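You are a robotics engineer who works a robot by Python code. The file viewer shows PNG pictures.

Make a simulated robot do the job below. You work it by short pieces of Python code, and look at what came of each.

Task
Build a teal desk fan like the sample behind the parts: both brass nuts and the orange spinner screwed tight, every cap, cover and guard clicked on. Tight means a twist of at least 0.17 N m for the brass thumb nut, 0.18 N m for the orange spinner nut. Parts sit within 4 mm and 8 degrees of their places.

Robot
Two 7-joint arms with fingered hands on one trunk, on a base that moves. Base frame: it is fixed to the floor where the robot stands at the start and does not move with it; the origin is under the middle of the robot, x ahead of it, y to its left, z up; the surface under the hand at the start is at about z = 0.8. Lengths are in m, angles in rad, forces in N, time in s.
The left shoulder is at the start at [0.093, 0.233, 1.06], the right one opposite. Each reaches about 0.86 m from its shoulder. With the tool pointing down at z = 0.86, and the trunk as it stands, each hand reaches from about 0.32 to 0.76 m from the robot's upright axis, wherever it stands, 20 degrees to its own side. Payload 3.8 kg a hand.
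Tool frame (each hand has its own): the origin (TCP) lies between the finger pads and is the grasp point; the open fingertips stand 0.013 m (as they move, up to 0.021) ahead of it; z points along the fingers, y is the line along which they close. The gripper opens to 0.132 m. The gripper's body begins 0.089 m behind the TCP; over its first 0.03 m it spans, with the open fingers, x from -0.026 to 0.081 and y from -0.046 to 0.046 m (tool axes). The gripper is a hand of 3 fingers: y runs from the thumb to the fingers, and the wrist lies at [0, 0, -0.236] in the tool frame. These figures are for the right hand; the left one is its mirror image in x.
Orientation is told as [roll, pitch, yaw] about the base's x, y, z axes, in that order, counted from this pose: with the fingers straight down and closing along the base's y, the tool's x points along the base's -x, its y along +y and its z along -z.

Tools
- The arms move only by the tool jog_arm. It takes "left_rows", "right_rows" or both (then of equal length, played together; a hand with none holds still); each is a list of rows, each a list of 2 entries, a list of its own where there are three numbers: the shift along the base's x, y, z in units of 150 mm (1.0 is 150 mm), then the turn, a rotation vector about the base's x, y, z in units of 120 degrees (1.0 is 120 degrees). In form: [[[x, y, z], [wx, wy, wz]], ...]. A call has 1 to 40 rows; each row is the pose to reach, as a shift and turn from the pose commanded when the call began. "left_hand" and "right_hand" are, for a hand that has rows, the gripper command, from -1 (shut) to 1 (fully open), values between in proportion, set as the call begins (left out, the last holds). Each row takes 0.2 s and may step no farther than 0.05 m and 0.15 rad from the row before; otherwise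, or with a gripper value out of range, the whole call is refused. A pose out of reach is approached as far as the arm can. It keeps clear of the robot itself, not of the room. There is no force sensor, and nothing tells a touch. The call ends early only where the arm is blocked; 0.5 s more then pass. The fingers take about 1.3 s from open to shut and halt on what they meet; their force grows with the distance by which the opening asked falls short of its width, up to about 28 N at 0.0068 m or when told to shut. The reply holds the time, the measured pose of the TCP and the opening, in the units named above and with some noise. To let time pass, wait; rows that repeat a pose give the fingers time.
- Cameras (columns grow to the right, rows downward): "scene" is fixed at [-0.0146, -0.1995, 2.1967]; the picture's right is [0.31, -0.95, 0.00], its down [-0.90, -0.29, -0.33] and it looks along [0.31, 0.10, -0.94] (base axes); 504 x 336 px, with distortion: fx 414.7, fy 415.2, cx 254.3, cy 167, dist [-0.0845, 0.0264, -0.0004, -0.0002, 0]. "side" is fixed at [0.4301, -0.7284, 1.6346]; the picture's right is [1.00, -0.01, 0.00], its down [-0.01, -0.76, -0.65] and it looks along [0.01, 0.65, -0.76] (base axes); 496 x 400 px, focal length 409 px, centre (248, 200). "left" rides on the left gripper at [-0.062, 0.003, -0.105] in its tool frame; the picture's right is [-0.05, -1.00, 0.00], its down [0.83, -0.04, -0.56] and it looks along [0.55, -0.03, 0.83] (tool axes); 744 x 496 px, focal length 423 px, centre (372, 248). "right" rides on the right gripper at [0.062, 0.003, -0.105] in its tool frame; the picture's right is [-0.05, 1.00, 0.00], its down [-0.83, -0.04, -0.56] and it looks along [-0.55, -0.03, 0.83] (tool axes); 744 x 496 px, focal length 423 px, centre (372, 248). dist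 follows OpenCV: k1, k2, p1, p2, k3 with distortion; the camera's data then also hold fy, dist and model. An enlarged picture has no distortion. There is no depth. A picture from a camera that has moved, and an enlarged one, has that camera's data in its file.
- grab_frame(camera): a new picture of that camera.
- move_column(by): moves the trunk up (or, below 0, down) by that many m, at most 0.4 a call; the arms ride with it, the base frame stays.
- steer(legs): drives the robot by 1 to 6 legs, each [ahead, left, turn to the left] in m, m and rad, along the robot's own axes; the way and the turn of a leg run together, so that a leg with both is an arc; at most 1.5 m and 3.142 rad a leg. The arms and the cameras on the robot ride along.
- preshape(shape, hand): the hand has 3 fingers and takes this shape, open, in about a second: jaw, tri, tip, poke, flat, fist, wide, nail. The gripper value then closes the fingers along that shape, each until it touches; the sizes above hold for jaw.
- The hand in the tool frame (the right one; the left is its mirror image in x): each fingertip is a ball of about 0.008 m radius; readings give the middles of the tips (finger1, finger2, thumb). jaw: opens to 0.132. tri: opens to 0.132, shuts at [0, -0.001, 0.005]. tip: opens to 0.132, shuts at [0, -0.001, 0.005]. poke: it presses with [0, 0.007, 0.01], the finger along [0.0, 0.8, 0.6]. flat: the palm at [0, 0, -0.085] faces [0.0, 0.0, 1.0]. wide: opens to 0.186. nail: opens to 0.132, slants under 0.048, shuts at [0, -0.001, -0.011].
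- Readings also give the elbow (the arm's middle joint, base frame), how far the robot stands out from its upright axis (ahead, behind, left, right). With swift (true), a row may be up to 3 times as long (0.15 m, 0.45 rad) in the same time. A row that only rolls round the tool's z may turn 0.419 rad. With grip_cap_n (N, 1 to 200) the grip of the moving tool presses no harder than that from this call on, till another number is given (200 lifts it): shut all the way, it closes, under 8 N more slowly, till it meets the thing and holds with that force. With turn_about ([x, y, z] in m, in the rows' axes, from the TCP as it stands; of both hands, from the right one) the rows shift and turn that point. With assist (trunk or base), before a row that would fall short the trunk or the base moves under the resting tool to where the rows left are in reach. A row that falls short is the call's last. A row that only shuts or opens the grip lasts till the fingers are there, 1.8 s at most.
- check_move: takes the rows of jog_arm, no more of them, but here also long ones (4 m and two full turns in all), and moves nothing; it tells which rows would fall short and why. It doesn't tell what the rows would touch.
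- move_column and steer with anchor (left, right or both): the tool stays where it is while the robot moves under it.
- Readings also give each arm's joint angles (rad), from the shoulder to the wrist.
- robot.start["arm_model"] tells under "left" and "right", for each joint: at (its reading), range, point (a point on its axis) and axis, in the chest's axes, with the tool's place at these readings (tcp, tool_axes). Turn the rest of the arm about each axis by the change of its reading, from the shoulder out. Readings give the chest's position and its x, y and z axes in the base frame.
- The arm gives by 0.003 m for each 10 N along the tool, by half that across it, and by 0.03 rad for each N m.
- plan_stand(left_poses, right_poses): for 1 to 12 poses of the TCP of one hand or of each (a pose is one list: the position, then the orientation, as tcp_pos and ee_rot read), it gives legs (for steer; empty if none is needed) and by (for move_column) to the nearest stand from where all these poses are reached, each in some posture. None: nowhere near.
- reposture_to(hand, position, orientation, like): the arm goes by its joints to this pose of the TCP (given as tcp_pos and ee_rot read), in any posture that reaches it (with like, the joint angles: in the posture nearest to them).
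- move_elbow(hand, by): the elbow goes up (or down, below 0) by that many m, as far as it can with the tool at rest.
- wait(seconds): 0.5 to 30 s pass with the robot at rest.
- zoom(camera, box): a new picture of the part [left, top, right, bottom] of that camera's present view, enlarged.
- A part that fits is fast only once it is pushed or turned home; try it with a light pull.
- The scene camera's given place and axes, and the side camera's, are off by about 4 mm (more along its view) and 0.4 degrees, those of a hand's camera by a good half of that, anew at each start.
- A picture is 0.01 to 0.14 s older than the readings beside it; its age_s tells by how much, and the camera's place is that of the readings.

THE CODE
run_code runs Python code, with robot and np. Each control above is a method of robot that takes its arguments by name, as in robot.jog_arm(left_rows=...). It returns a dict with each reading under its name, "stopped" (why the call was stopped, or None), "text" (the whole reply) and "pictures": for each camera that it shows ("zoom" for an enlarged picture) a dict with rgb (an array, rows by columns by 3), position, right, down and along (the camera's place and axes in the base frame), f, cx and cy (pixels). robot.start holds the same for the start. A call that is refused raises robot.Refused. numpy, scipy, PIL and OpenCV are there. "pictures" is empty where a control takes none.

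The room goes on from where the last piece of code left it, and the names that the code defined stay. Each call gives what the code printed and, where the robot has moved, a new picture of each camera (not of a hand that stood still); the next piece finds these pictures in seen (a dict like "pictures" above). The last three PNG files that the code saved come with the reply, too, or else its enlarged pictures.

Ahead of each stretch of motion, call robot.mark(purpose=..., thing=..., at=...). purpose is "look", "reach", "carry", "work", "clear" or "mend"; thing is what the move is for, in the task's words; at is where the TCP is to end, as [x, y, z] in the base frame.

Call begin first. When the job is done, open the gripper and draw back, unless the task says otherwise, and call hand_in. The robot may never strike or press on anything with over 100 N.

Request:
begin()

```text
The code runs in /workdir/runs/start0.
t: 0.0
left_tcp_pos: [0.3714, 0.0277, 1.0266]
left_ee_rot: [-0.001, -0.001, 0.0]
left_width: 0.1318
left_shape: jaw
left_fingertips: [[-0.0124, 0.0747, 0.0056], [0.0127, 0.0749, 0.005], [0.0002, -0.0749, 0.0036]]
left_joint angles: [2.304, 0.845, -1.007, 1.939, -1.11, 1.843, 0.152]
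left_elbow: [0.3877, 0.3124, 1.1698]
right_tcp_pos: [0.3021, -0.3645, 1.0023]
right_ee_rot: [0.001, 0.0, 0.0]
right_width: 0.1318
right_shape: jaw
right_fingertips: [[0.0118, 0.0742, 0.0048], [-0.0109, 0.074, 0.0053], [-0.0005, -0.0747, 0.0036]]
right_joint angles: [0.176, 1.73, 1.023, 2.21, 2.124, -2.011, -0.658]
right_elbow: [0.1215, -0.557, 1.0974]
trunk travel left (down, up): [-0.35, 0.132]
robot x, y, heading: [-0.0, -0.001, 0.003]
stands out: [0.458, 0.28, 0.375, 0.625]
chest position: [0.0468, 0.0006, 1.0477]
chest axes: [[0.874, 0.0, -0.4859], [0.0, 1.0, 0.0], [0.4859, 0.0, 0.874]]
at 0 s; pictures: scene, right, left, side
```

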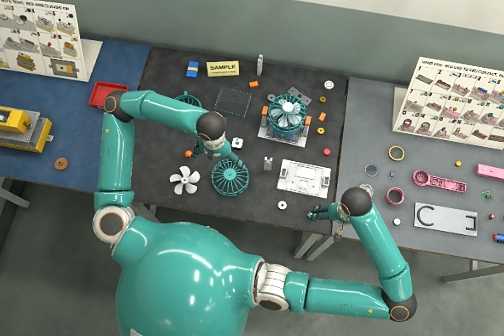

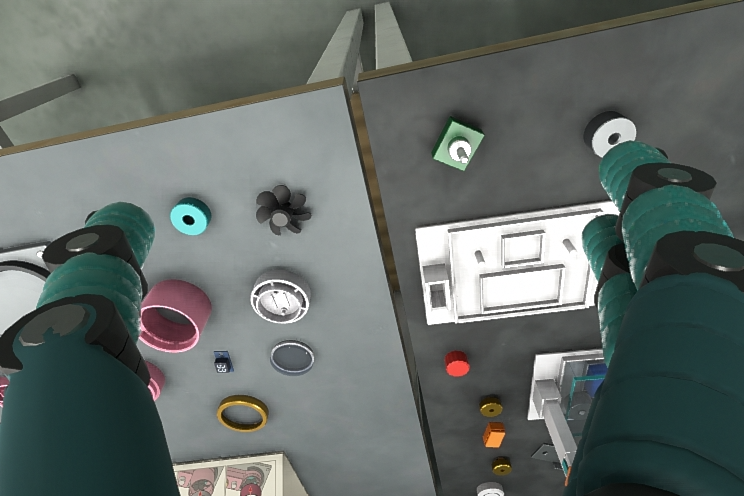

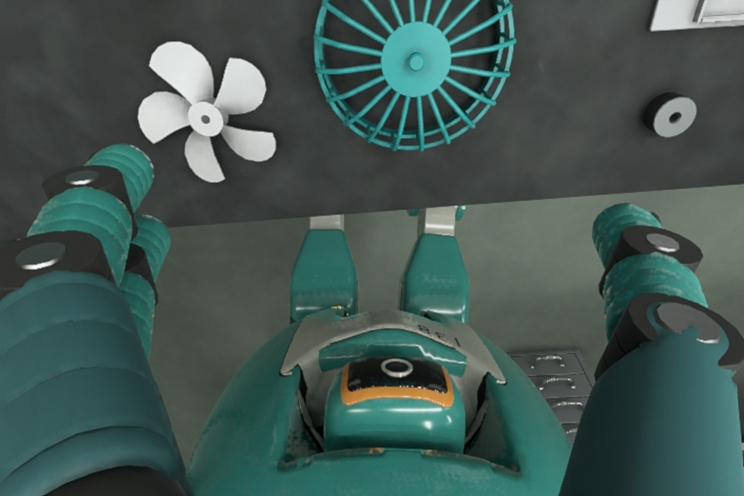

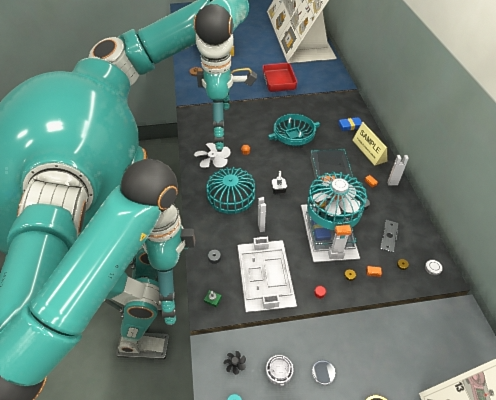

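```python
import os, json
from PIL import Image
print(robot.start.keys())
print(json.dumps(robot.start['arm_model'], default=lambda o: np.asarray(o).tolist())[:3000])
def Z(cam, box, name=None):
    r = robot.zoom(camera=cam, box=box)
    p = r['pictures']['zoom']
    if name: Image.fromarray(p['rgb']).save(name)
    return p
p1=Z('side',[180,90,480,330],'a.png')
p2=Z('scene',[140,40,360,230],'b.png')
print(p1['rgb'].shape, {k:v for k,v in p1.items() if k!='rgb'})
```

```text
dict_keys(['stopped', 'text', 't', 'left_tcp_pos', 'left_ee_rot', 'left_width', 'left_shape', 'left_fingertips', 'left_joint angles', 'left_elbow', 'right_tcp_pos', 'right_ee_rot', 'right_width', 'right_shape', 'right_fingertips', 'right_joint angles', 'right_elbow', 'trunk travel left (down, up)', 'robot x, y, heading', 'stands out', 'chest position', 'chest axes', 'pictures', 'arm_model'])
{"left": {"at": [2.30383, 0.84491, -1.00775, 1.93854, -1.11038, 1.8422, 0.15237], "range": [[-1.15192, 2.96706], [-0.40143, 2.56563], [-2.56563, 2.56563], [0.03491, 2.51327], [-2.86234, 2.86234], [-2.00713, 2.00713], [-3.00197, 3.00197]], "point": [[0.02, 0.1739, 0.0], [0.0352, 0.2328, 0.0325], [0.0966, 0.2644, 0.1002], [0.2391, 0.3115, 0.2713], [0.2318, 0.2203, 0.311], [0.1796, 0.0276, 0.3442], [0.2063, 0.0276, 0.2961]], "axis": [[0.0, -0.9553, -0.2955], [-0.6692, -0.2196, 0.7099], [-0.6355, -0.326, -0.6999], [0.7715, -0.305, -0.5584], [0.2578, 0.9522, -0.164], [0.8639, -0.1512, 0.4804], [-0.4859, 0.0005, 0.874]], "slides": [false, false, false, false, false, false, false], "tcp": [0.2944, 0.0275, 0.1376], "tool_axes": [[-0.874, -0.0007, -0.4859], [-0.0004, 1.0, -0.0007], [0.4859, -0.0005, -0.874]]}, "right": {"at": [0.17645, 1.73049, 1.02311, 2.20924, 2.12407, -2.0101, -0.65886], "range": [[-1.15192, 2.96706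], [-0.40143, 2.56563], [-2.56563, 2.56563], [0.03491, 2.51327], [-2.86234, 2.86234], [-2.00713, 2.00713], [-3.00197, 3.00197]], "point": [[0.02, -0.1739, 0.0], [0.0236, -0.2428, 0.0003], [0.026, -0.3382, 0.0159], [0.0423, -0.5562, 0.0794], [0.0757, -0.5087, 0.1604], [0.132, -0.3639, 0.2901], [0.1587, -0.3639, 0.2421]], "axis": [[0.0, -0.9553, 0.2955], [-0.9845, -0.0519, -0.1677], [0.0246, -0.9866, 0.1611], [-0.931, 0.0361, 0.3633], [0.2779, 0.7155, 0.641], [0.6907, -0.6125, 0.3844], [0.4861, -0.0003, -0.8739]], "slides": [false, false, false, false, false, false, false], "tcp": [0.2469, -0.364, 0.0836], "tool_axes": [[-0.8739, 0.0005, -0.4861], [0.0005, 1.0, 0.0], [0.4861, -0.0003, -0.8739]]}}
(400, 496, 3) {'position': array([ 0.4301, -0.7284,  1.6346]), 'right': array([ 0.9999, -0.0107,  0.    ]), 'down': array([-0.0081, -0.7576, -0.6527]), 'along': array([ 0.007 ,  0.6527, -0.7576]), 'f': 676.7, 'cx': 112.4, 'cy': 183.5, 'age_s': 0.031}
at 0 s; pictures: a.png, b.png
```

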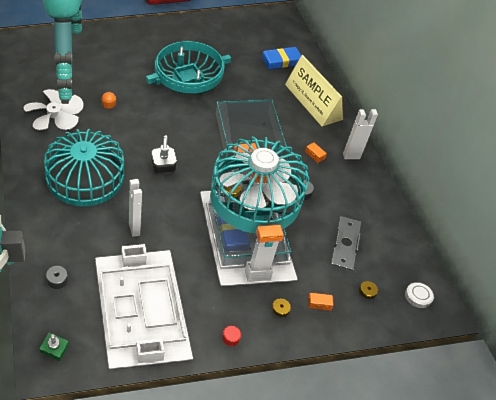

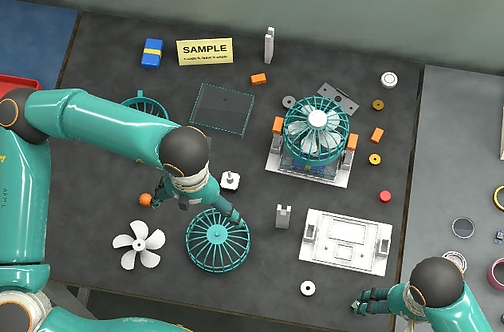

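```python
p=Z('side',[285,165,385,265],'a.png'); print(p['rgb'].shape,p['f'])
p=Z('side',[225,225,315,315],'b.png')
p=Z('scene',[245,78,329,150],'c.png'); print(p['rgb'].shape,p['f'])
```

```text
(400, 496, 3) 1637.2
(332, 504, 3) 1896.9
at 0 s; pictures: a.png, b.png, c.png
```

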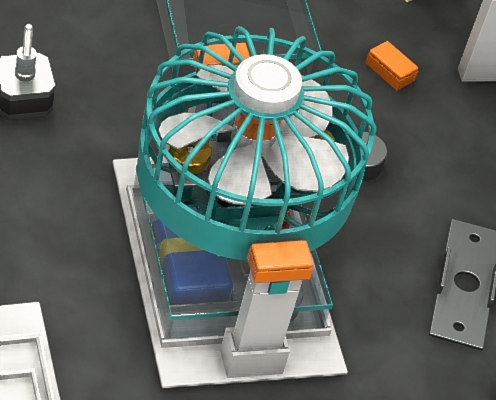

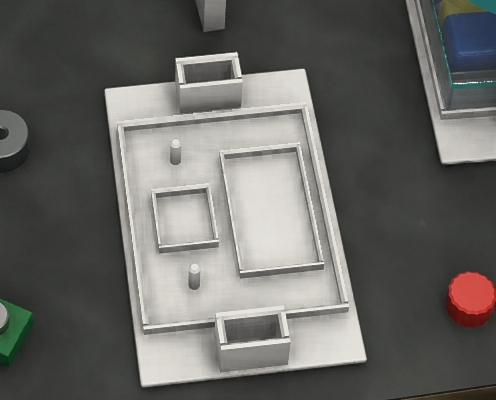

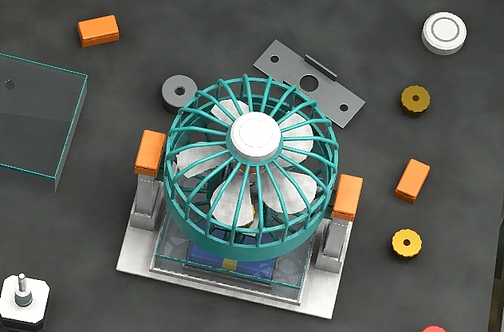

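```python
def mosaic(ps, name, cols=2):
    ims=[p['rgb'] if isinstance(p,dict) else p for p in ps]
    h=max(i.shape[0] for i in ims); w=max(i.shape[1] for i in ims)
    rows=(len(ims)+cols-1)//cols
    M=np.zeros((rows*h,cols*w,3),np.uint8)
    for k,i in enumerate(ims):
        M[(k//cols)*h:(k//cols)*h+i.shape[0],(k%cols)*w:(k%cols)*w+i.shape[1]]=i
    Image.fromarray(M).save(name)
def ZC(cam,cx,cy,w):
    asp={'side':400/496,'scene':336/504,'left':496/744,'right':496/744}[cam]
    h=w*asp
    return Z(cam,[cx-w/2,cy-h/2,cx+w/2,cy+h/2])
mosaic([ZC('side',293,130,66),ZC('side',365,138,66),ZC('side',232,190,66),ZC('side',270,200,80)],'a.png')
mosaic([ZC('side',228,152,70),ZC('side',330,165,66),ZC('side',390,175,66),ZC('side',385,245,80)],'b.png')
mosaic([ZC('side',215,297,50),ZC('side',215,256,50),ZC('side',340,280,66),ZC('side',420,265,66)],'c.png')
```

```text
at 0 s; pictures: a.png, b.png, c.png
```

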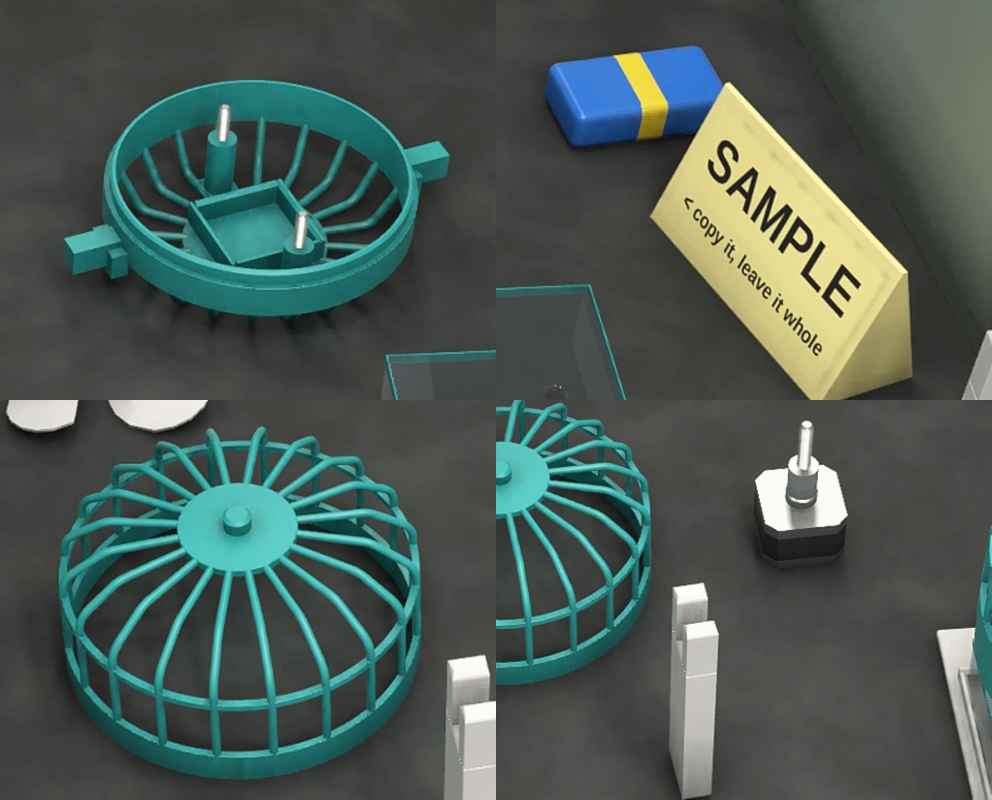

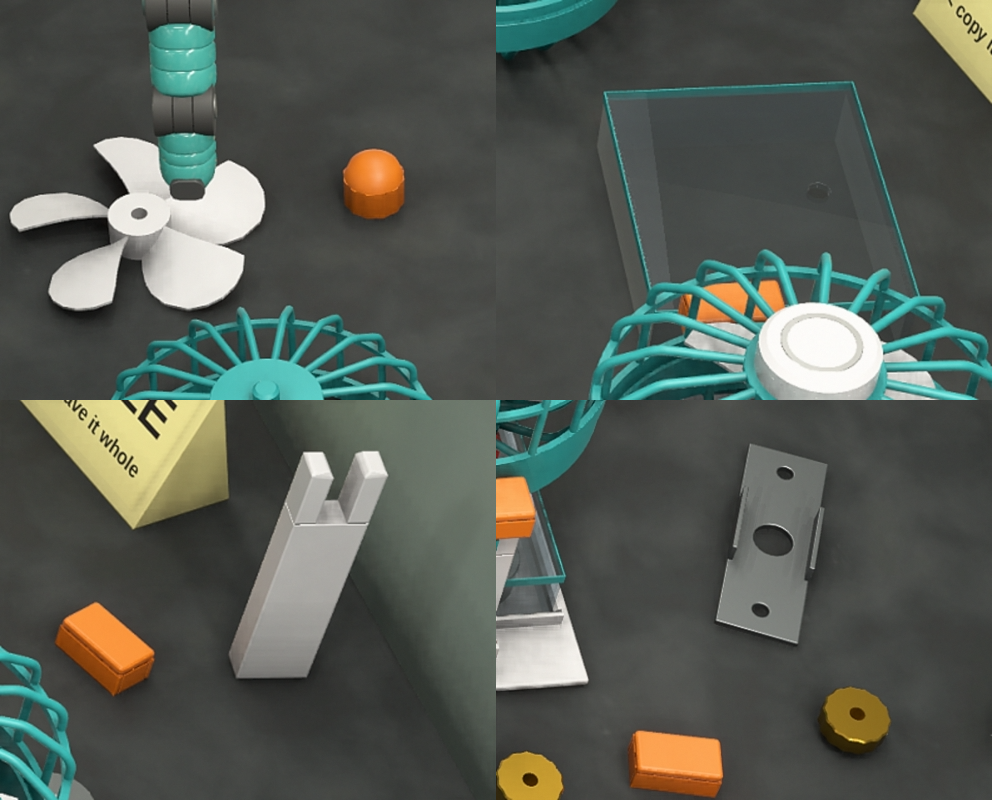

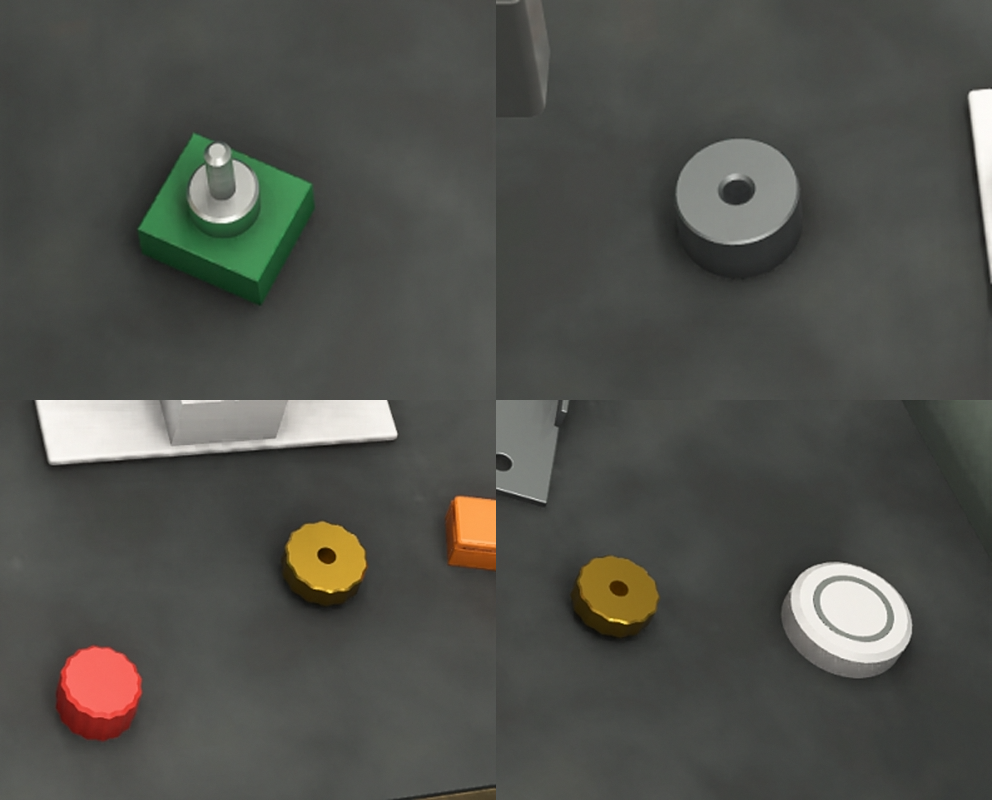

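```python
mosaic([ZC('side',335,195,60),ZC('side',335,235,60),ZC('scene',287,108,50),ZC('scene',283,128,56)],'a.png')
mosaic([ZC('right',560,400,200),ZC('right',520,265,240),ZC('right',460,145,124),ZC('right',485,430,160)],'b.png')
mosaic([ZC('scene',305,177,66),ZC('scene',232,102,56),ZC('scene',205,70,66),ZC('scene',255,155,66)],'c.png')
```

```text
at 0 s; pictures: a.png, b.png, c.png
```

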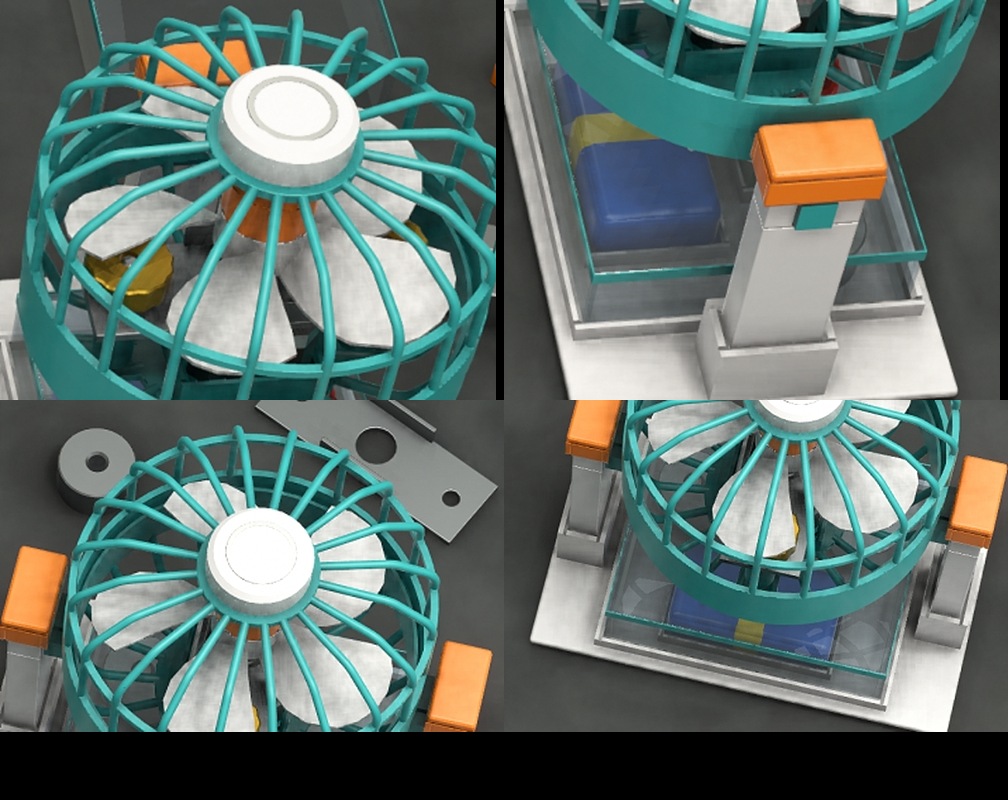

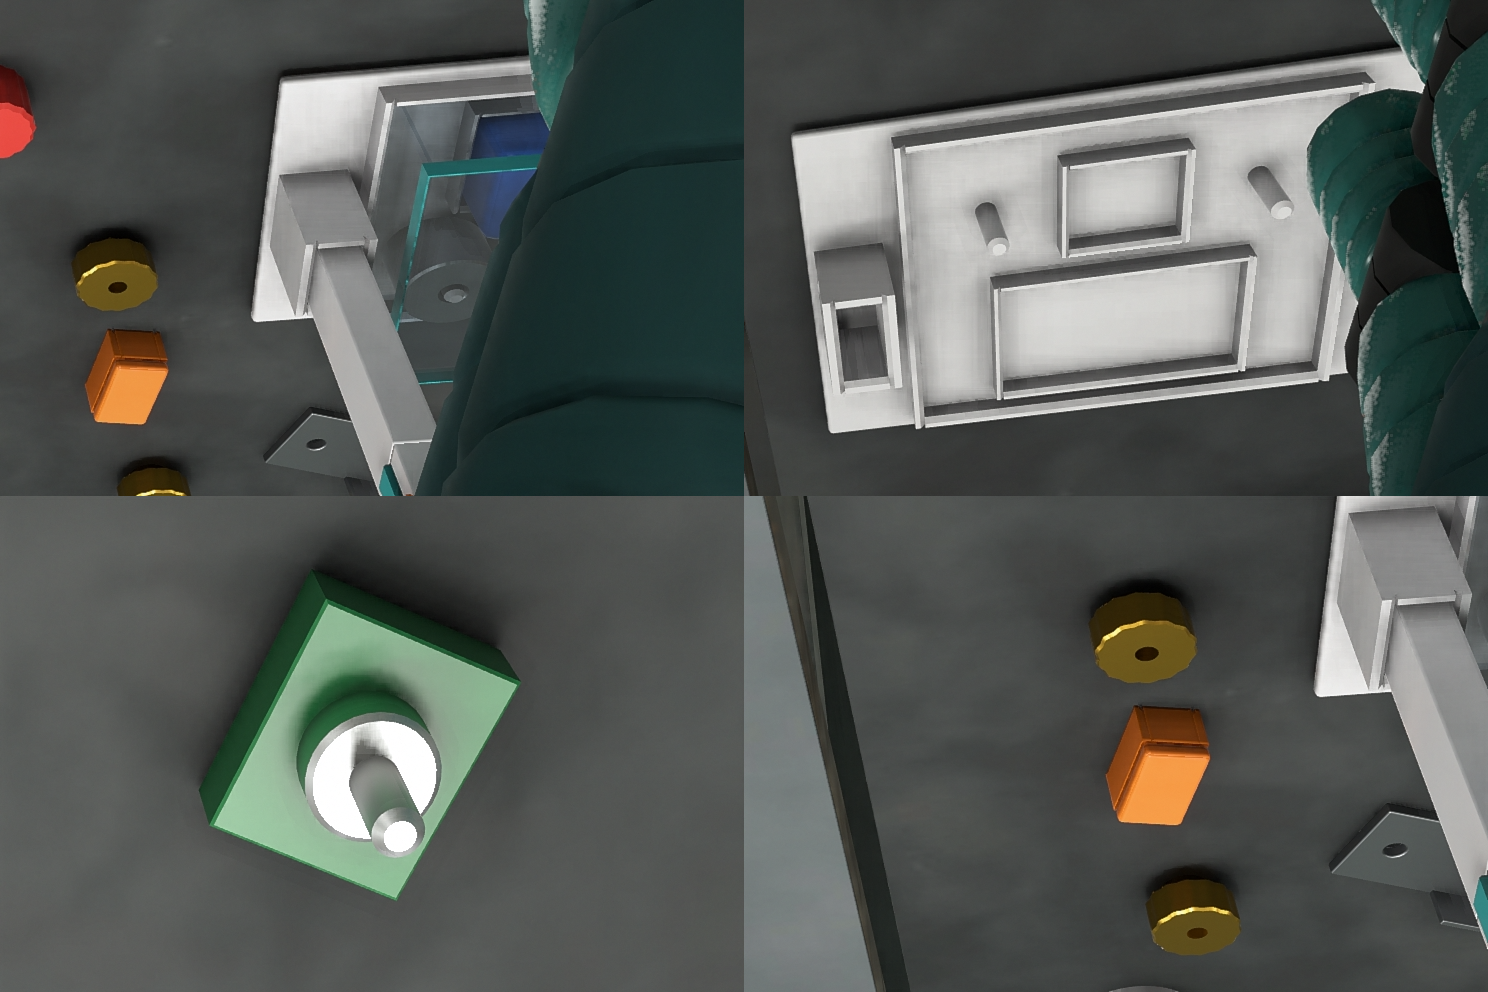

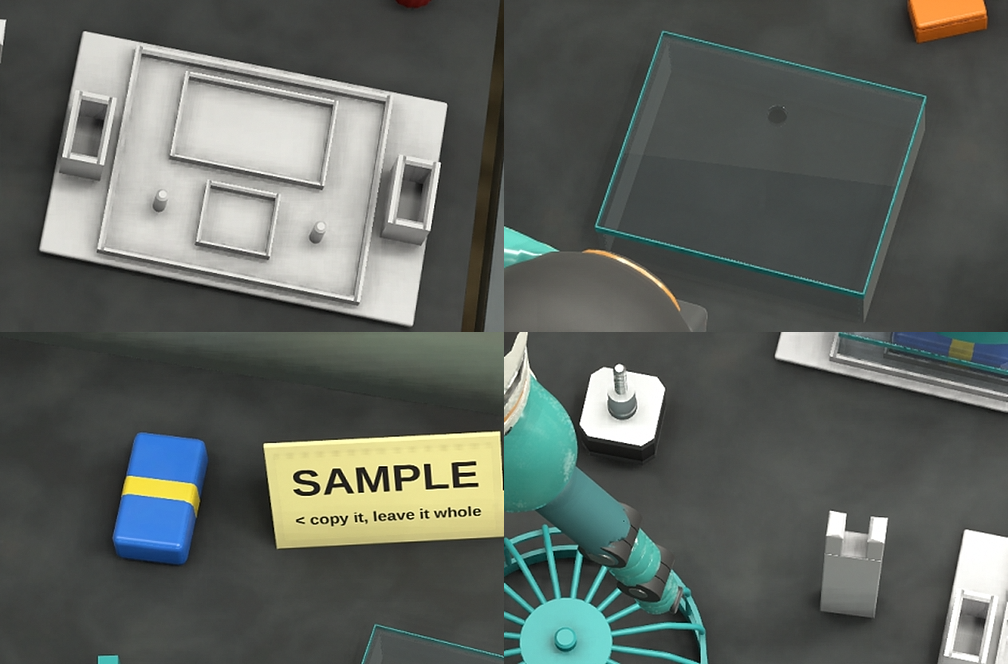

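```python
lib = r'''
import numpy as np, cv2, pickle, os, json
from PIL import Image
from scipy.spatial.transform import Rotation as Rot
from scipy.optimize import least_squares
from scipy import ndimage as ndi
R0=np.diag([-1.,1.,-1.])
def RofE(e): return Rot.from_euler('xyz',e).as_matrix()@R0
def EofR(R): return Rot.from_matrix(R@R0.T).as_euler('xyz')
def Rz(a): return Rot.from_rotvec([0,0,a]).as_matrix()
def Rx(a): return Rot.from_rotvec([a,0,0]).as_matrix()
def Ry(a): return Rot.from_rotvec([0,a,0]).as_matrix()
def rv(v): return Rot.from_rotvec(v).as_matrix()
def unit(v): v=np.asarray(v,float); return v/np.linalg.norm(v)
A=lambda *a: np.array(a,float)
D=np.deg2rad
'''
open('lib0.py','w').write(lib); exec(lib)
r=robot.zoom(camera='right',box=[400,180,640,340])
print(r.keys()); print(r['text'])
print({k:v for k,v in r['pictures']['zoom'].items() if k!='rgb'})
r=robot.grab_frame(camera='right')
print(r.keys()); print(r['text'])
print({k:v for k,v in r['pictures']['right'].items() if k!='rgb'})
for i in range(5):
    r=robot.grab_frame(camera='right'); print(r['pictures']['right']['position'],r['pictures']['right']['along'],r['pictures']['right']['right'], r.get('right_tcp_pos'), r.get('right_ee_rot'))
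print({k:v for k,v in robot.start['pictures']['scene'].items() if k!='rgb'})
print([m for m in dir(robot) if not m.startswith('_')])
```

```text
dict_keys(['stopped', 'text', '3.10 times; it has an f, cx and cy of its own', 'pictures'])
3.10 times; it has an f, cx and cy of its own
{'position': array([ 0.2418, -0.3607,  1.107 ]), 'right': array([5.250e-02, 9.986e-01, 9.000e-04]), 'down': array([ 0.8304, -0.0442,  0.5553]), 'along': array([ 0.5545, -0.0284, -0.8317]), 'f': 1312.0, 'cx': -86.8, 'cy': 210.8, 'age_s': 0.04}
dict_keys(['stopped', 'text', 'taken', 'pictures'])
taken
{'position': array([ 0.2418, -0.3607,  1.107 ]), 'right': array([5.250e-02, 9.986e-01, 9.000e-04]), 'down': array([ 0.8304, -0.0442,  0.5553]), 'along': array([ 0.5545, -0.0284, -0.8317]), 'f': 423.2, 'cx': 372.0, 'cy': 248.0, 'age_s': 0.04}
[ 0.2418 -0.3607  1.107 ] [ 0.5545 -0.0284 -0.8317] [5.250e-02 9.986e-01 9.000e-04] None None
[ 0.2418 -0.3607  1.107 ] [ 0.5545 -0.0284 -0.8317] [5.250e-02 9.986e-01 9.000e-04] None None
[ 0.2418 -0.3607  1.107 ] [ 0.5545 -0.0284 -0.8317] [5.250e-02 9.986e-01 9.000e-04] None None
[ 0.2418 -0.3607  1.107 ] [ 0.5545 -0.0284 -0.8317] [5.250e-02 9.986e-01 9.000e-04] None None
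[ 0.2418 -0.3607  1.107 ] [ 0.5545 -0.0284 -0.8317] [5.250e-02 9.986e-01 9.000e-04] None None
{'position': array([-0.0146, -0.1995,  2.1967]), 'right': array([ 0.3067, -0.9518,  0.    ]), 'down': array([-0.8988, -0.2896, -0.329 ]), 'along': array([ 0.3131,  0.1009, -0.9443]), 'f': 414.7, 'cx': 254.3, 'cy': 167.0, 'fy': 415.2, 'dist': array([-0.0845,  0.0264, -0.0004, -0.0002,  0.    ]), 'model': 'radial', 'age_s': 0.055}
['Refused', 'start']
at 0 s; pictures: 031_zoom.png
```

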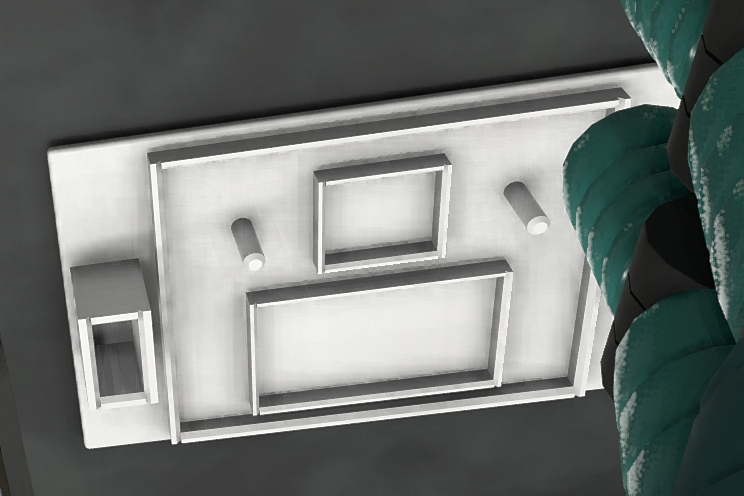

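```python
for c in ['left','right']:
    print({k:v for k,v in robot.start['pictures'][c].items() if k!='rgb'})
    p=robot.grab_frame(camera=c)['pictures'][c]; print({k:v for k,v in p.items() if k!='rgb'})
lib=r'''
SIZE={'side':(496,400),'scene':(504,336),'left':(744,496),'right':(744,496)}
if 'PICS' not in globals(): PICS={}
if 'CORR' not in globals(): CORR={c:np.zeros(6) for c in SIZE}   # camera-frame correction: t, rotvec
def camRT(p,corr=None):
    R=np.stack([p['right'],p['down'],p['along']],1)
    u,s,vt=np.linalg.svd(R); R=u@vt
    c=(CORR if corr is None else corr)[p['cam']]
    return R@rv(c[3:6]), np.asarray(p['position'])+R@c[:3]
def proj(p,X,corr=None):
    R,t=camRT(p,corr); X=np.asarray(X,float)
    q=(X-t)@R
    return np.stack([p['f']*q[...,0]/q[...,2]+p['cx'],p['f']*q[...,1]/q[...,2]+p['cy']],-1)
def ray(p,uv,corr=None):
    R,t=camRT(p,corr)
    return t, unit(R@A((uv[0]-p['cx'])/p['f'],(uv[1]-p['cy'])/p['f'],1))
def atz(p,uv,z):
    t,d=ray(p,uv); return t+d*(z-t[2])/d[2]
def tri(obs,corr=None):
    M=np.zeros((3,3)); b=np.zeros(3)
    for p,uv in obs:
        t,d=ray(p,uv,corr); P=np.eye(3)-np.outer(d,d); M+=P; b+=P@t
    X=np.linalg.solve(M,b)
    err=[np.linalg.norm(np.cross(X-ray(p,uv,corr)[0],ray(p,uv,corr)[1])) for p,uv in obs]
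    return X,np.round(np.array(err)*1000,2)
def zoomc(cam,cx,cy,w,name=None):
    W,H=SIZE[cam]; w=min(w,W); h=w*H/W
    cx=min(max(cx,w/2),W-w/2); cy=min(max(cy,h/2),H-h/2)
    p=dict(robot.zoom(camera=cam,box=[float(cx-w/2),float(cy-h/2),float(cx+w/2),float(cy+h/2)])['pictures']['zoom']); p['cam']=cam
    if name: PICS[name]=p
    return p
def grab(cam,name=None):
    p=dict(robot.grab_frame(camera=cam)['pictures'][cam]); p['cam']=cam
    if name: PICS[name]=p
    return p
def look(cam,X,span,name=None):
    g=grab(cam); R,t=camRT(g); q=(np.asarray(X,float)-t)@R
    x,y=q[0]/q[2],q[1]/q[2]
    if 'dist' in g:
        r2=x*x+y*y; k=1+g['dist'][0]*r2+g['dist'][1]*r2*r2; x*=k;y*=k
    return zoomc(cam,g['f']*x+g['cx'],g['f']*y+g['cy'],g['f']*span/q[2],name)
def big(cam,box,fac,name=None):
    # stitched enlarged picture, common pinhole model
    W,H=SIZE[cam]; w=W/fac; h=H/fac
    l,t_,r,b=box
    nx=max(1,int(np.ceil((r-l-w)/(w*0.88)))+1); ny=max(1,int(np.ceil((b-t_-h)/(h*0.88)))+1)
    xs=np.linspace(l+w/2,r-w/2,nx) if nx>1 else [(l+r)/2]; ys=np.linspace(t_+h/2,b-h/2,ny) if ny>1 else [(t_+b)/2]
    ps=[zoomc(cam,x,y,w) for y in ys for x in xs]
    f=float(np.mean([p['f'] for p in ps]))
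    lo=np.min([[-p['cx']/p['f'],-p['cy']/p['f']] for p in ps],0); hi=np.max([[(p['rgb'].shape[1]-p['cx'])/p['f'],(p['rgb'].shape[0]-p['cy'])/p['f']] for p in ps],0)
    cx,cy=-lo*f; Wd,Hd=((hi-lo)*f).astype(int)
    acc=np.zeros((Hd,Wd,3),np.float32); ws=np.zeros((Hd,Wd),np.float32)
    for p in ps:
        s=f/p['f']; M=np.array([[s,0,cx-s*p['cx']+0.5*(s-1)],[0,s,cy-s*p['cy']+0.5*(s-1)]])
        hh,ww=p['rgb'].shape[:2]
        wt=np.minimum(np.minimum(np.arange(ww),np.arange(ww)[::-1])[None,:],np.minimum(np.arange(hh),np.arange(hh)[::-1])[:,None]).astype(np.float32)**2+1e-4
        w2=cv2.warpAffine(wt,M,(Wd,Hd)); acc+=cv2.warpAffine(p['rgb'].astype(np.float32),M,(Wd,Hd),flags=cv2.INTER_CUBIC,borderMode=cv2.BORDER_REPLICATE)*w2[...,None]; ws+=w2
    q=dict(ps[0]); q['rgb']=np.clip(acc/np.maximum(ws,1e-6)[...,None],0,255).astype(np.uint8); q['f']=f;q['cx']=cx;q['cy']=cy
    if name: PICS[name]=q
    return q
def crop(p,X,span,out=500,asp=1.0):
    if isinstance(p,str): p=PICS[p]
    R,t=camRT(p); z=((np.asarray(X,float)-t)@R)[2]; c=proj(p,X); s=out/(p['f']*span/z)
    return cropuv(p,c,s,out,asp)
def cropuv(p,c,s,out=500,asp=1.0):
    if isinstance(p,str): p=PICS[p]
    oh=int(out*asp)
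    q=dict(p); q['f']=p['f']*s; q['cx']=(p['cx']-c[0])*s+out/2; q['cy']=(p['cy']-c[1])*s+oh/2
    M=np.array([[s,0,out/2-c[0]*s+0.5*(s-1)],[0,s,oh/2-c[1]*s+0.5*(s-1)]])
    src=p['rgb']
    if s<0.7: src=cv2.GaussianBlur(src,(0,0),0.4/s)
    q['rgb']=cv2.warpAffine(src,M,(out,oh),flags=cv2.INTER_CUBIC)
    return q
def draw(p,polys,col=(255,0,0),pts=None,gain=None):
    im=p['rgb'].copy()
    if gain: im=(255*(im/255.)**gain).astype(np.uint8)
    for P in polys:
        uv=proj(p,P)-0.5
        cv2.polylines(im,[np.round(np.clip(uv,-1e5,1e5)*16).astype(np.int32)],False,col,1,cv2.LINE_AA,4)
    if pts is not None:
        for X in pts:
            u=np.round((proj(p,X)-0.5)*16).astype(int); cv2.circle(im,(int(u[0]),int(u[1])),40,col,1,cv2.LINE_AA,4)
    q=dict(p); q['rgb']=im; return q
def ticks(p,step=50):
    im=p['rgb'].copy(); h,w=im.shape[:2]
    for x in range(0,w,step):
        for y in range(0,h,step): cv2.circle(im,(x,y),1,(255,0,255),-1)
        if x%(2*step)==0: cv2.putText(im,str(x),(x+2,10),0,0.35,(255,255,0),1)
    for y in range(0,h,2*step): cv2.putText(im,str(y),(2,y+10),0,0.35,(255,255,0),1)
    q=dict(p); q['rgb']=im; return q
def save(p,name): Image.fromarray(p['rgb'] if isinstance(p,dict) else p).save(name)
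def mosaic(ps,name,cols=2):
    ims=[p['rgb'] if isinstance(p,dict) else p for p in ps]
    h=max(i.shape[0] for i in ims); w=max(i.shape[1] for i in ims); cols=min(cols,len(ims))
    rows=(len(ims)+cols-1)//cols
    M=np.zeros((rows*h,cols*w,3),np.uint8)
    for k,i in enumerate(ims): M[(k//cols)*h:(k//cols)*h+i.shape[0],(k%cols)*w:(k%cols)*w+i.shape[1]]=i
    Image.fromarray(M).save(name)
def circ(c,r,n=48,R=np.eye(3),a0=0,a1=2*np.pi):
    a=np.linspace(a0,a1,n+1); return np.asarray(c)+np.stack([r*np.cos(a),r*np.sin(a),0*a],1)@R.T
def rect(c,lx,ly,yaw=0):
    return np.asarray(c)+np.array([[-1,-1,0],[1,-1,0],[1,1,0],[-1,1,0],[-1,-1,0]])*A(lx/2,ly/2,0)@Rz(yaw).T
def ortho(p,z,x0,x1,y0,y1,res=0.0005):
    # top view at height z: up=+x, left=+y
    if isinstance(p,str): p=PICS[p]
    xs=np.arange(x1,x0,-res); ys=np.arange(y1,y0,-res)
    X=np.stack(np.broadcast_arrays(xs[:,None],ys[None,:],z),-1); uv=(proj(p,X)-0.5).astype(np.float32)
    return cv2.remap(p['rgb'],uv[...,0],uv[...,1],cv2.INTER_CUBIC)
np.set_printoptions(precision=4,suppress=True,linewidth=150)
'''
open('lib1.py','w').write(lib); exec(lib)
S0=big('side',[185,100,460,325],6,'side0'); C0=big('scene',[160,48,345,225],6,'scene0')
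print(S0['rgb'].shape,C0['rgb'].shape)
save(ticks(S0,100),'a.png'); save(ticks(C0,100),'b.png')
```

```text
{'position': array([0.434 , 0.0314, 1.1306]), 'right': array([ 0.051 , -0.9987,  0.002 ]), 'down': array([-0.8307, -0.0413,  0.5552]), 'along': array([-0.5544, -0.0299, -0.8317]), 'f': 423.2, 'cx': 372.0, 'cy': 248.0, 'age_s': 0.044}
{'position': array([0.434 , 0.0314, 1.1306]), 'right': array([ 0.051 , -0.9987,  0.002 ]), 'down': array([-0.8307, -0.0413,  0.5552]), 'along': array([-0.5544, -0.0299, -0.8317]), 'f': 423.2, 'cx': 372.0, 'cy': 248.0, 'age_s': 0.044}
{'position': array([ 0.2418, -0.3607,  1.107 ]), 'right': array([5.250e-02, 9.986e-01, 9.000e-04]), 'down': array([ 0.8304, -0.0442,  0.5553]), 'along': array([ 0.5545, -0.0284, -0.8317]), 'f': 423.2, 'cx': 372.0, 'cy': 248.0, 'age_s': 0.04}
{'position': array([ 0.2418, -0.3607,  1.107 ]), 'right': array([5.250e-02, 9.986e-01, 9.000e-04]), 'down': array([ 0.8304, -0.0442,  0.5553]), 'along': array([ 0.5545, -0.0284, -0.8317]), 'f': 423.2, 'cx': 372.0, 'cy': 248.0, 'age_s': 0.04}
(1349, 1649, 3) (1049, 1109, 3)
at 0 s; pictures: a.png, b.png
```

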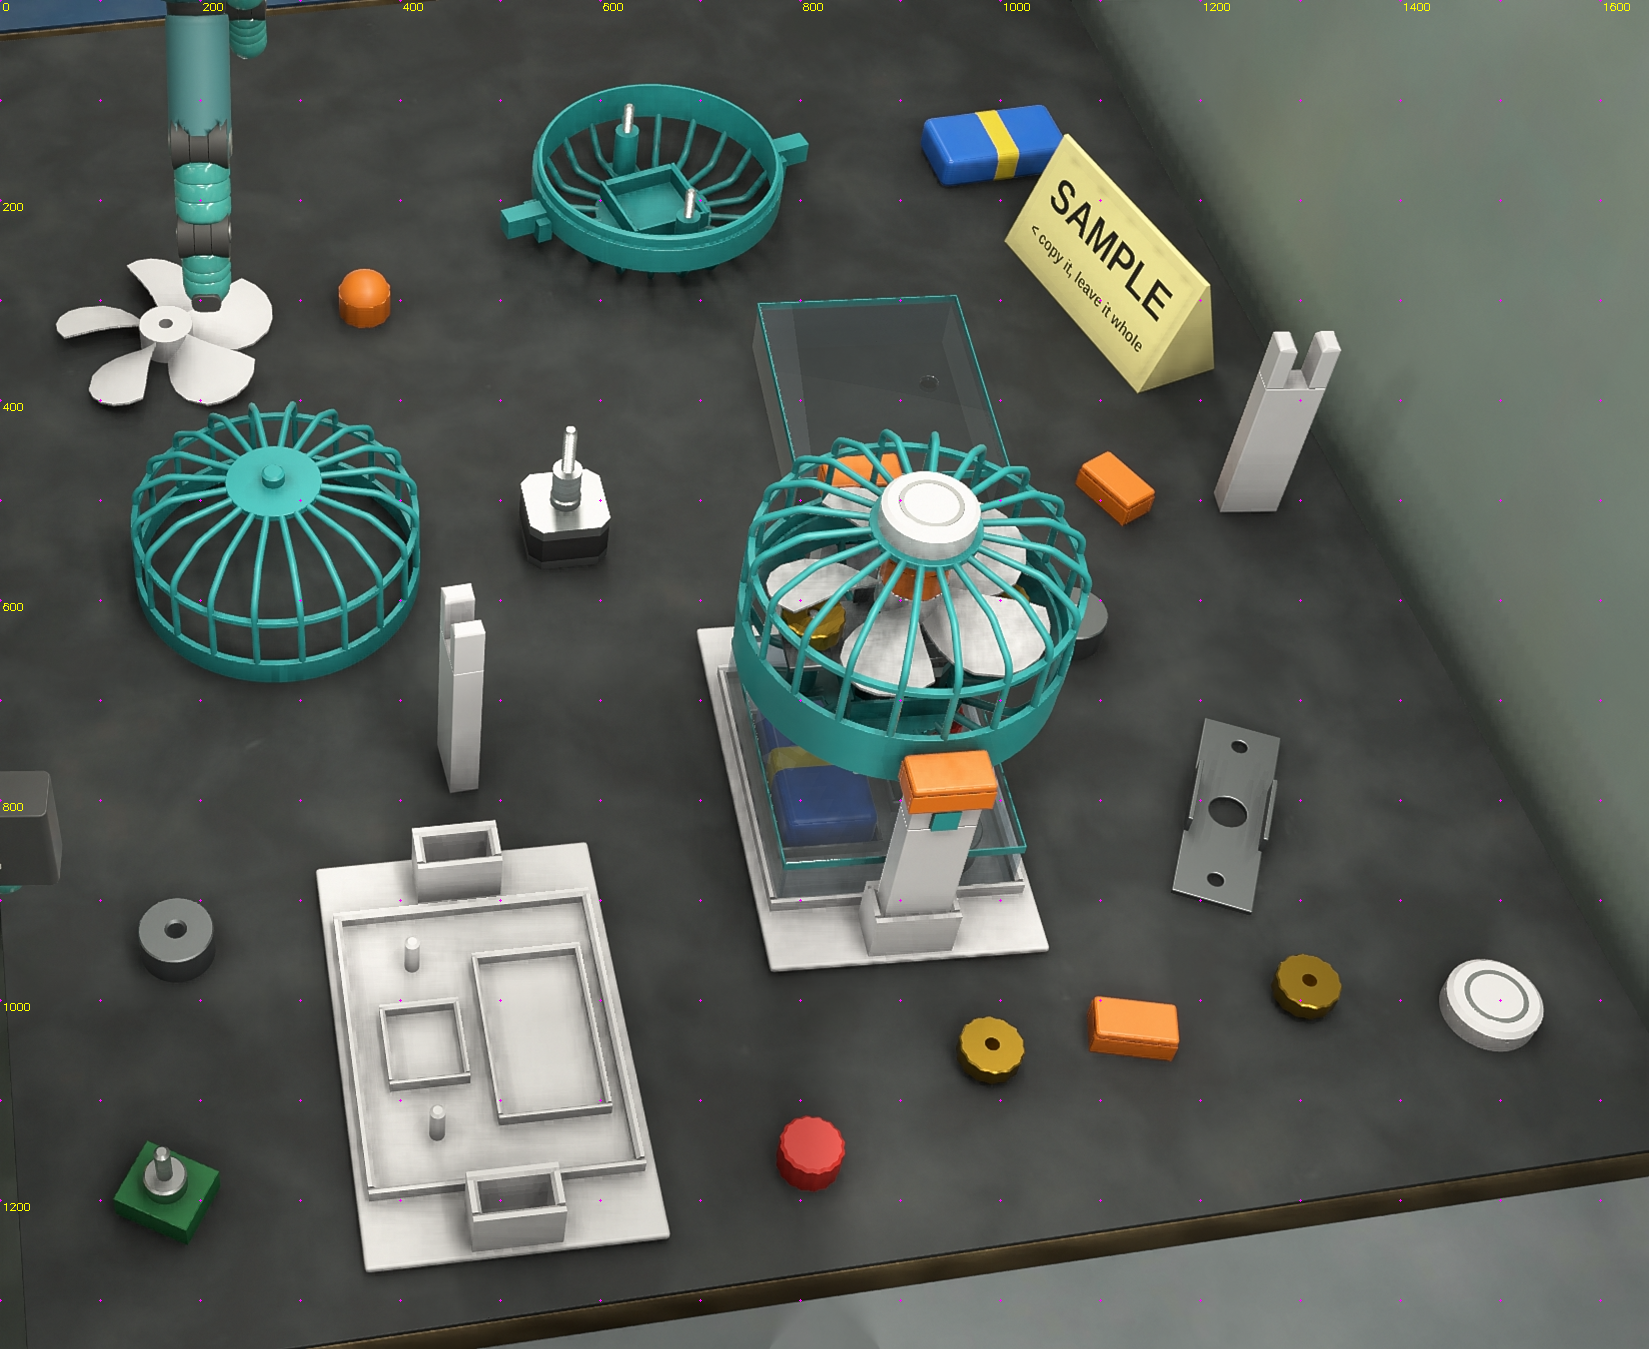

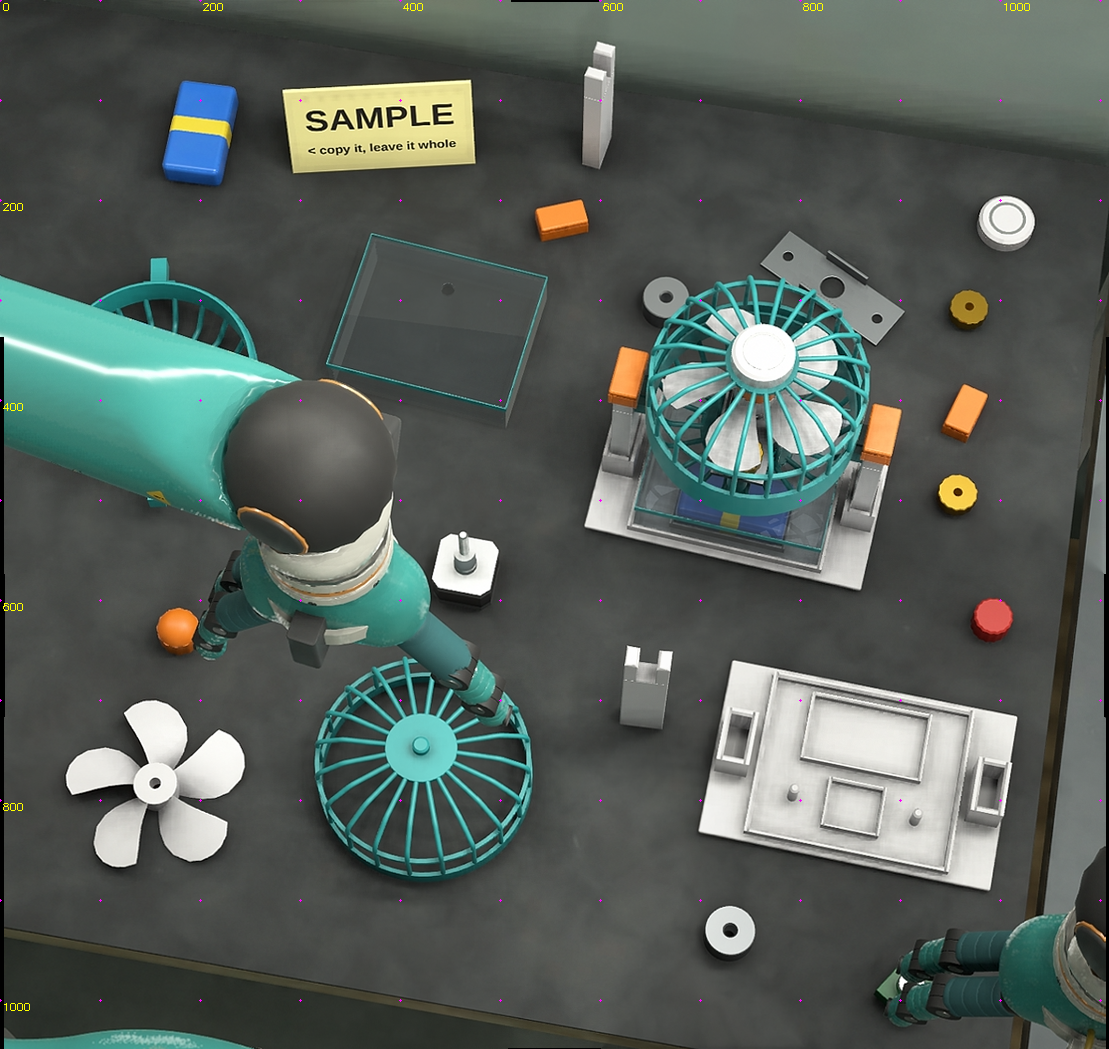

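```python
Rr0=big('right',[400,90,680,496],4,'right0'); Ll0=big('left',[120,0,744,200],3,'left0')
print(Rr0['rgb'].shape,Ll0['rgb'].shape)
save(ticks(Rr0,100),'a.png'); save(ticks(Ll0,100),'b.png')
```

```text
(1624, 1120, 3) (600, 1872, 3)
at 0 s; pictures: a.png, b.png
```

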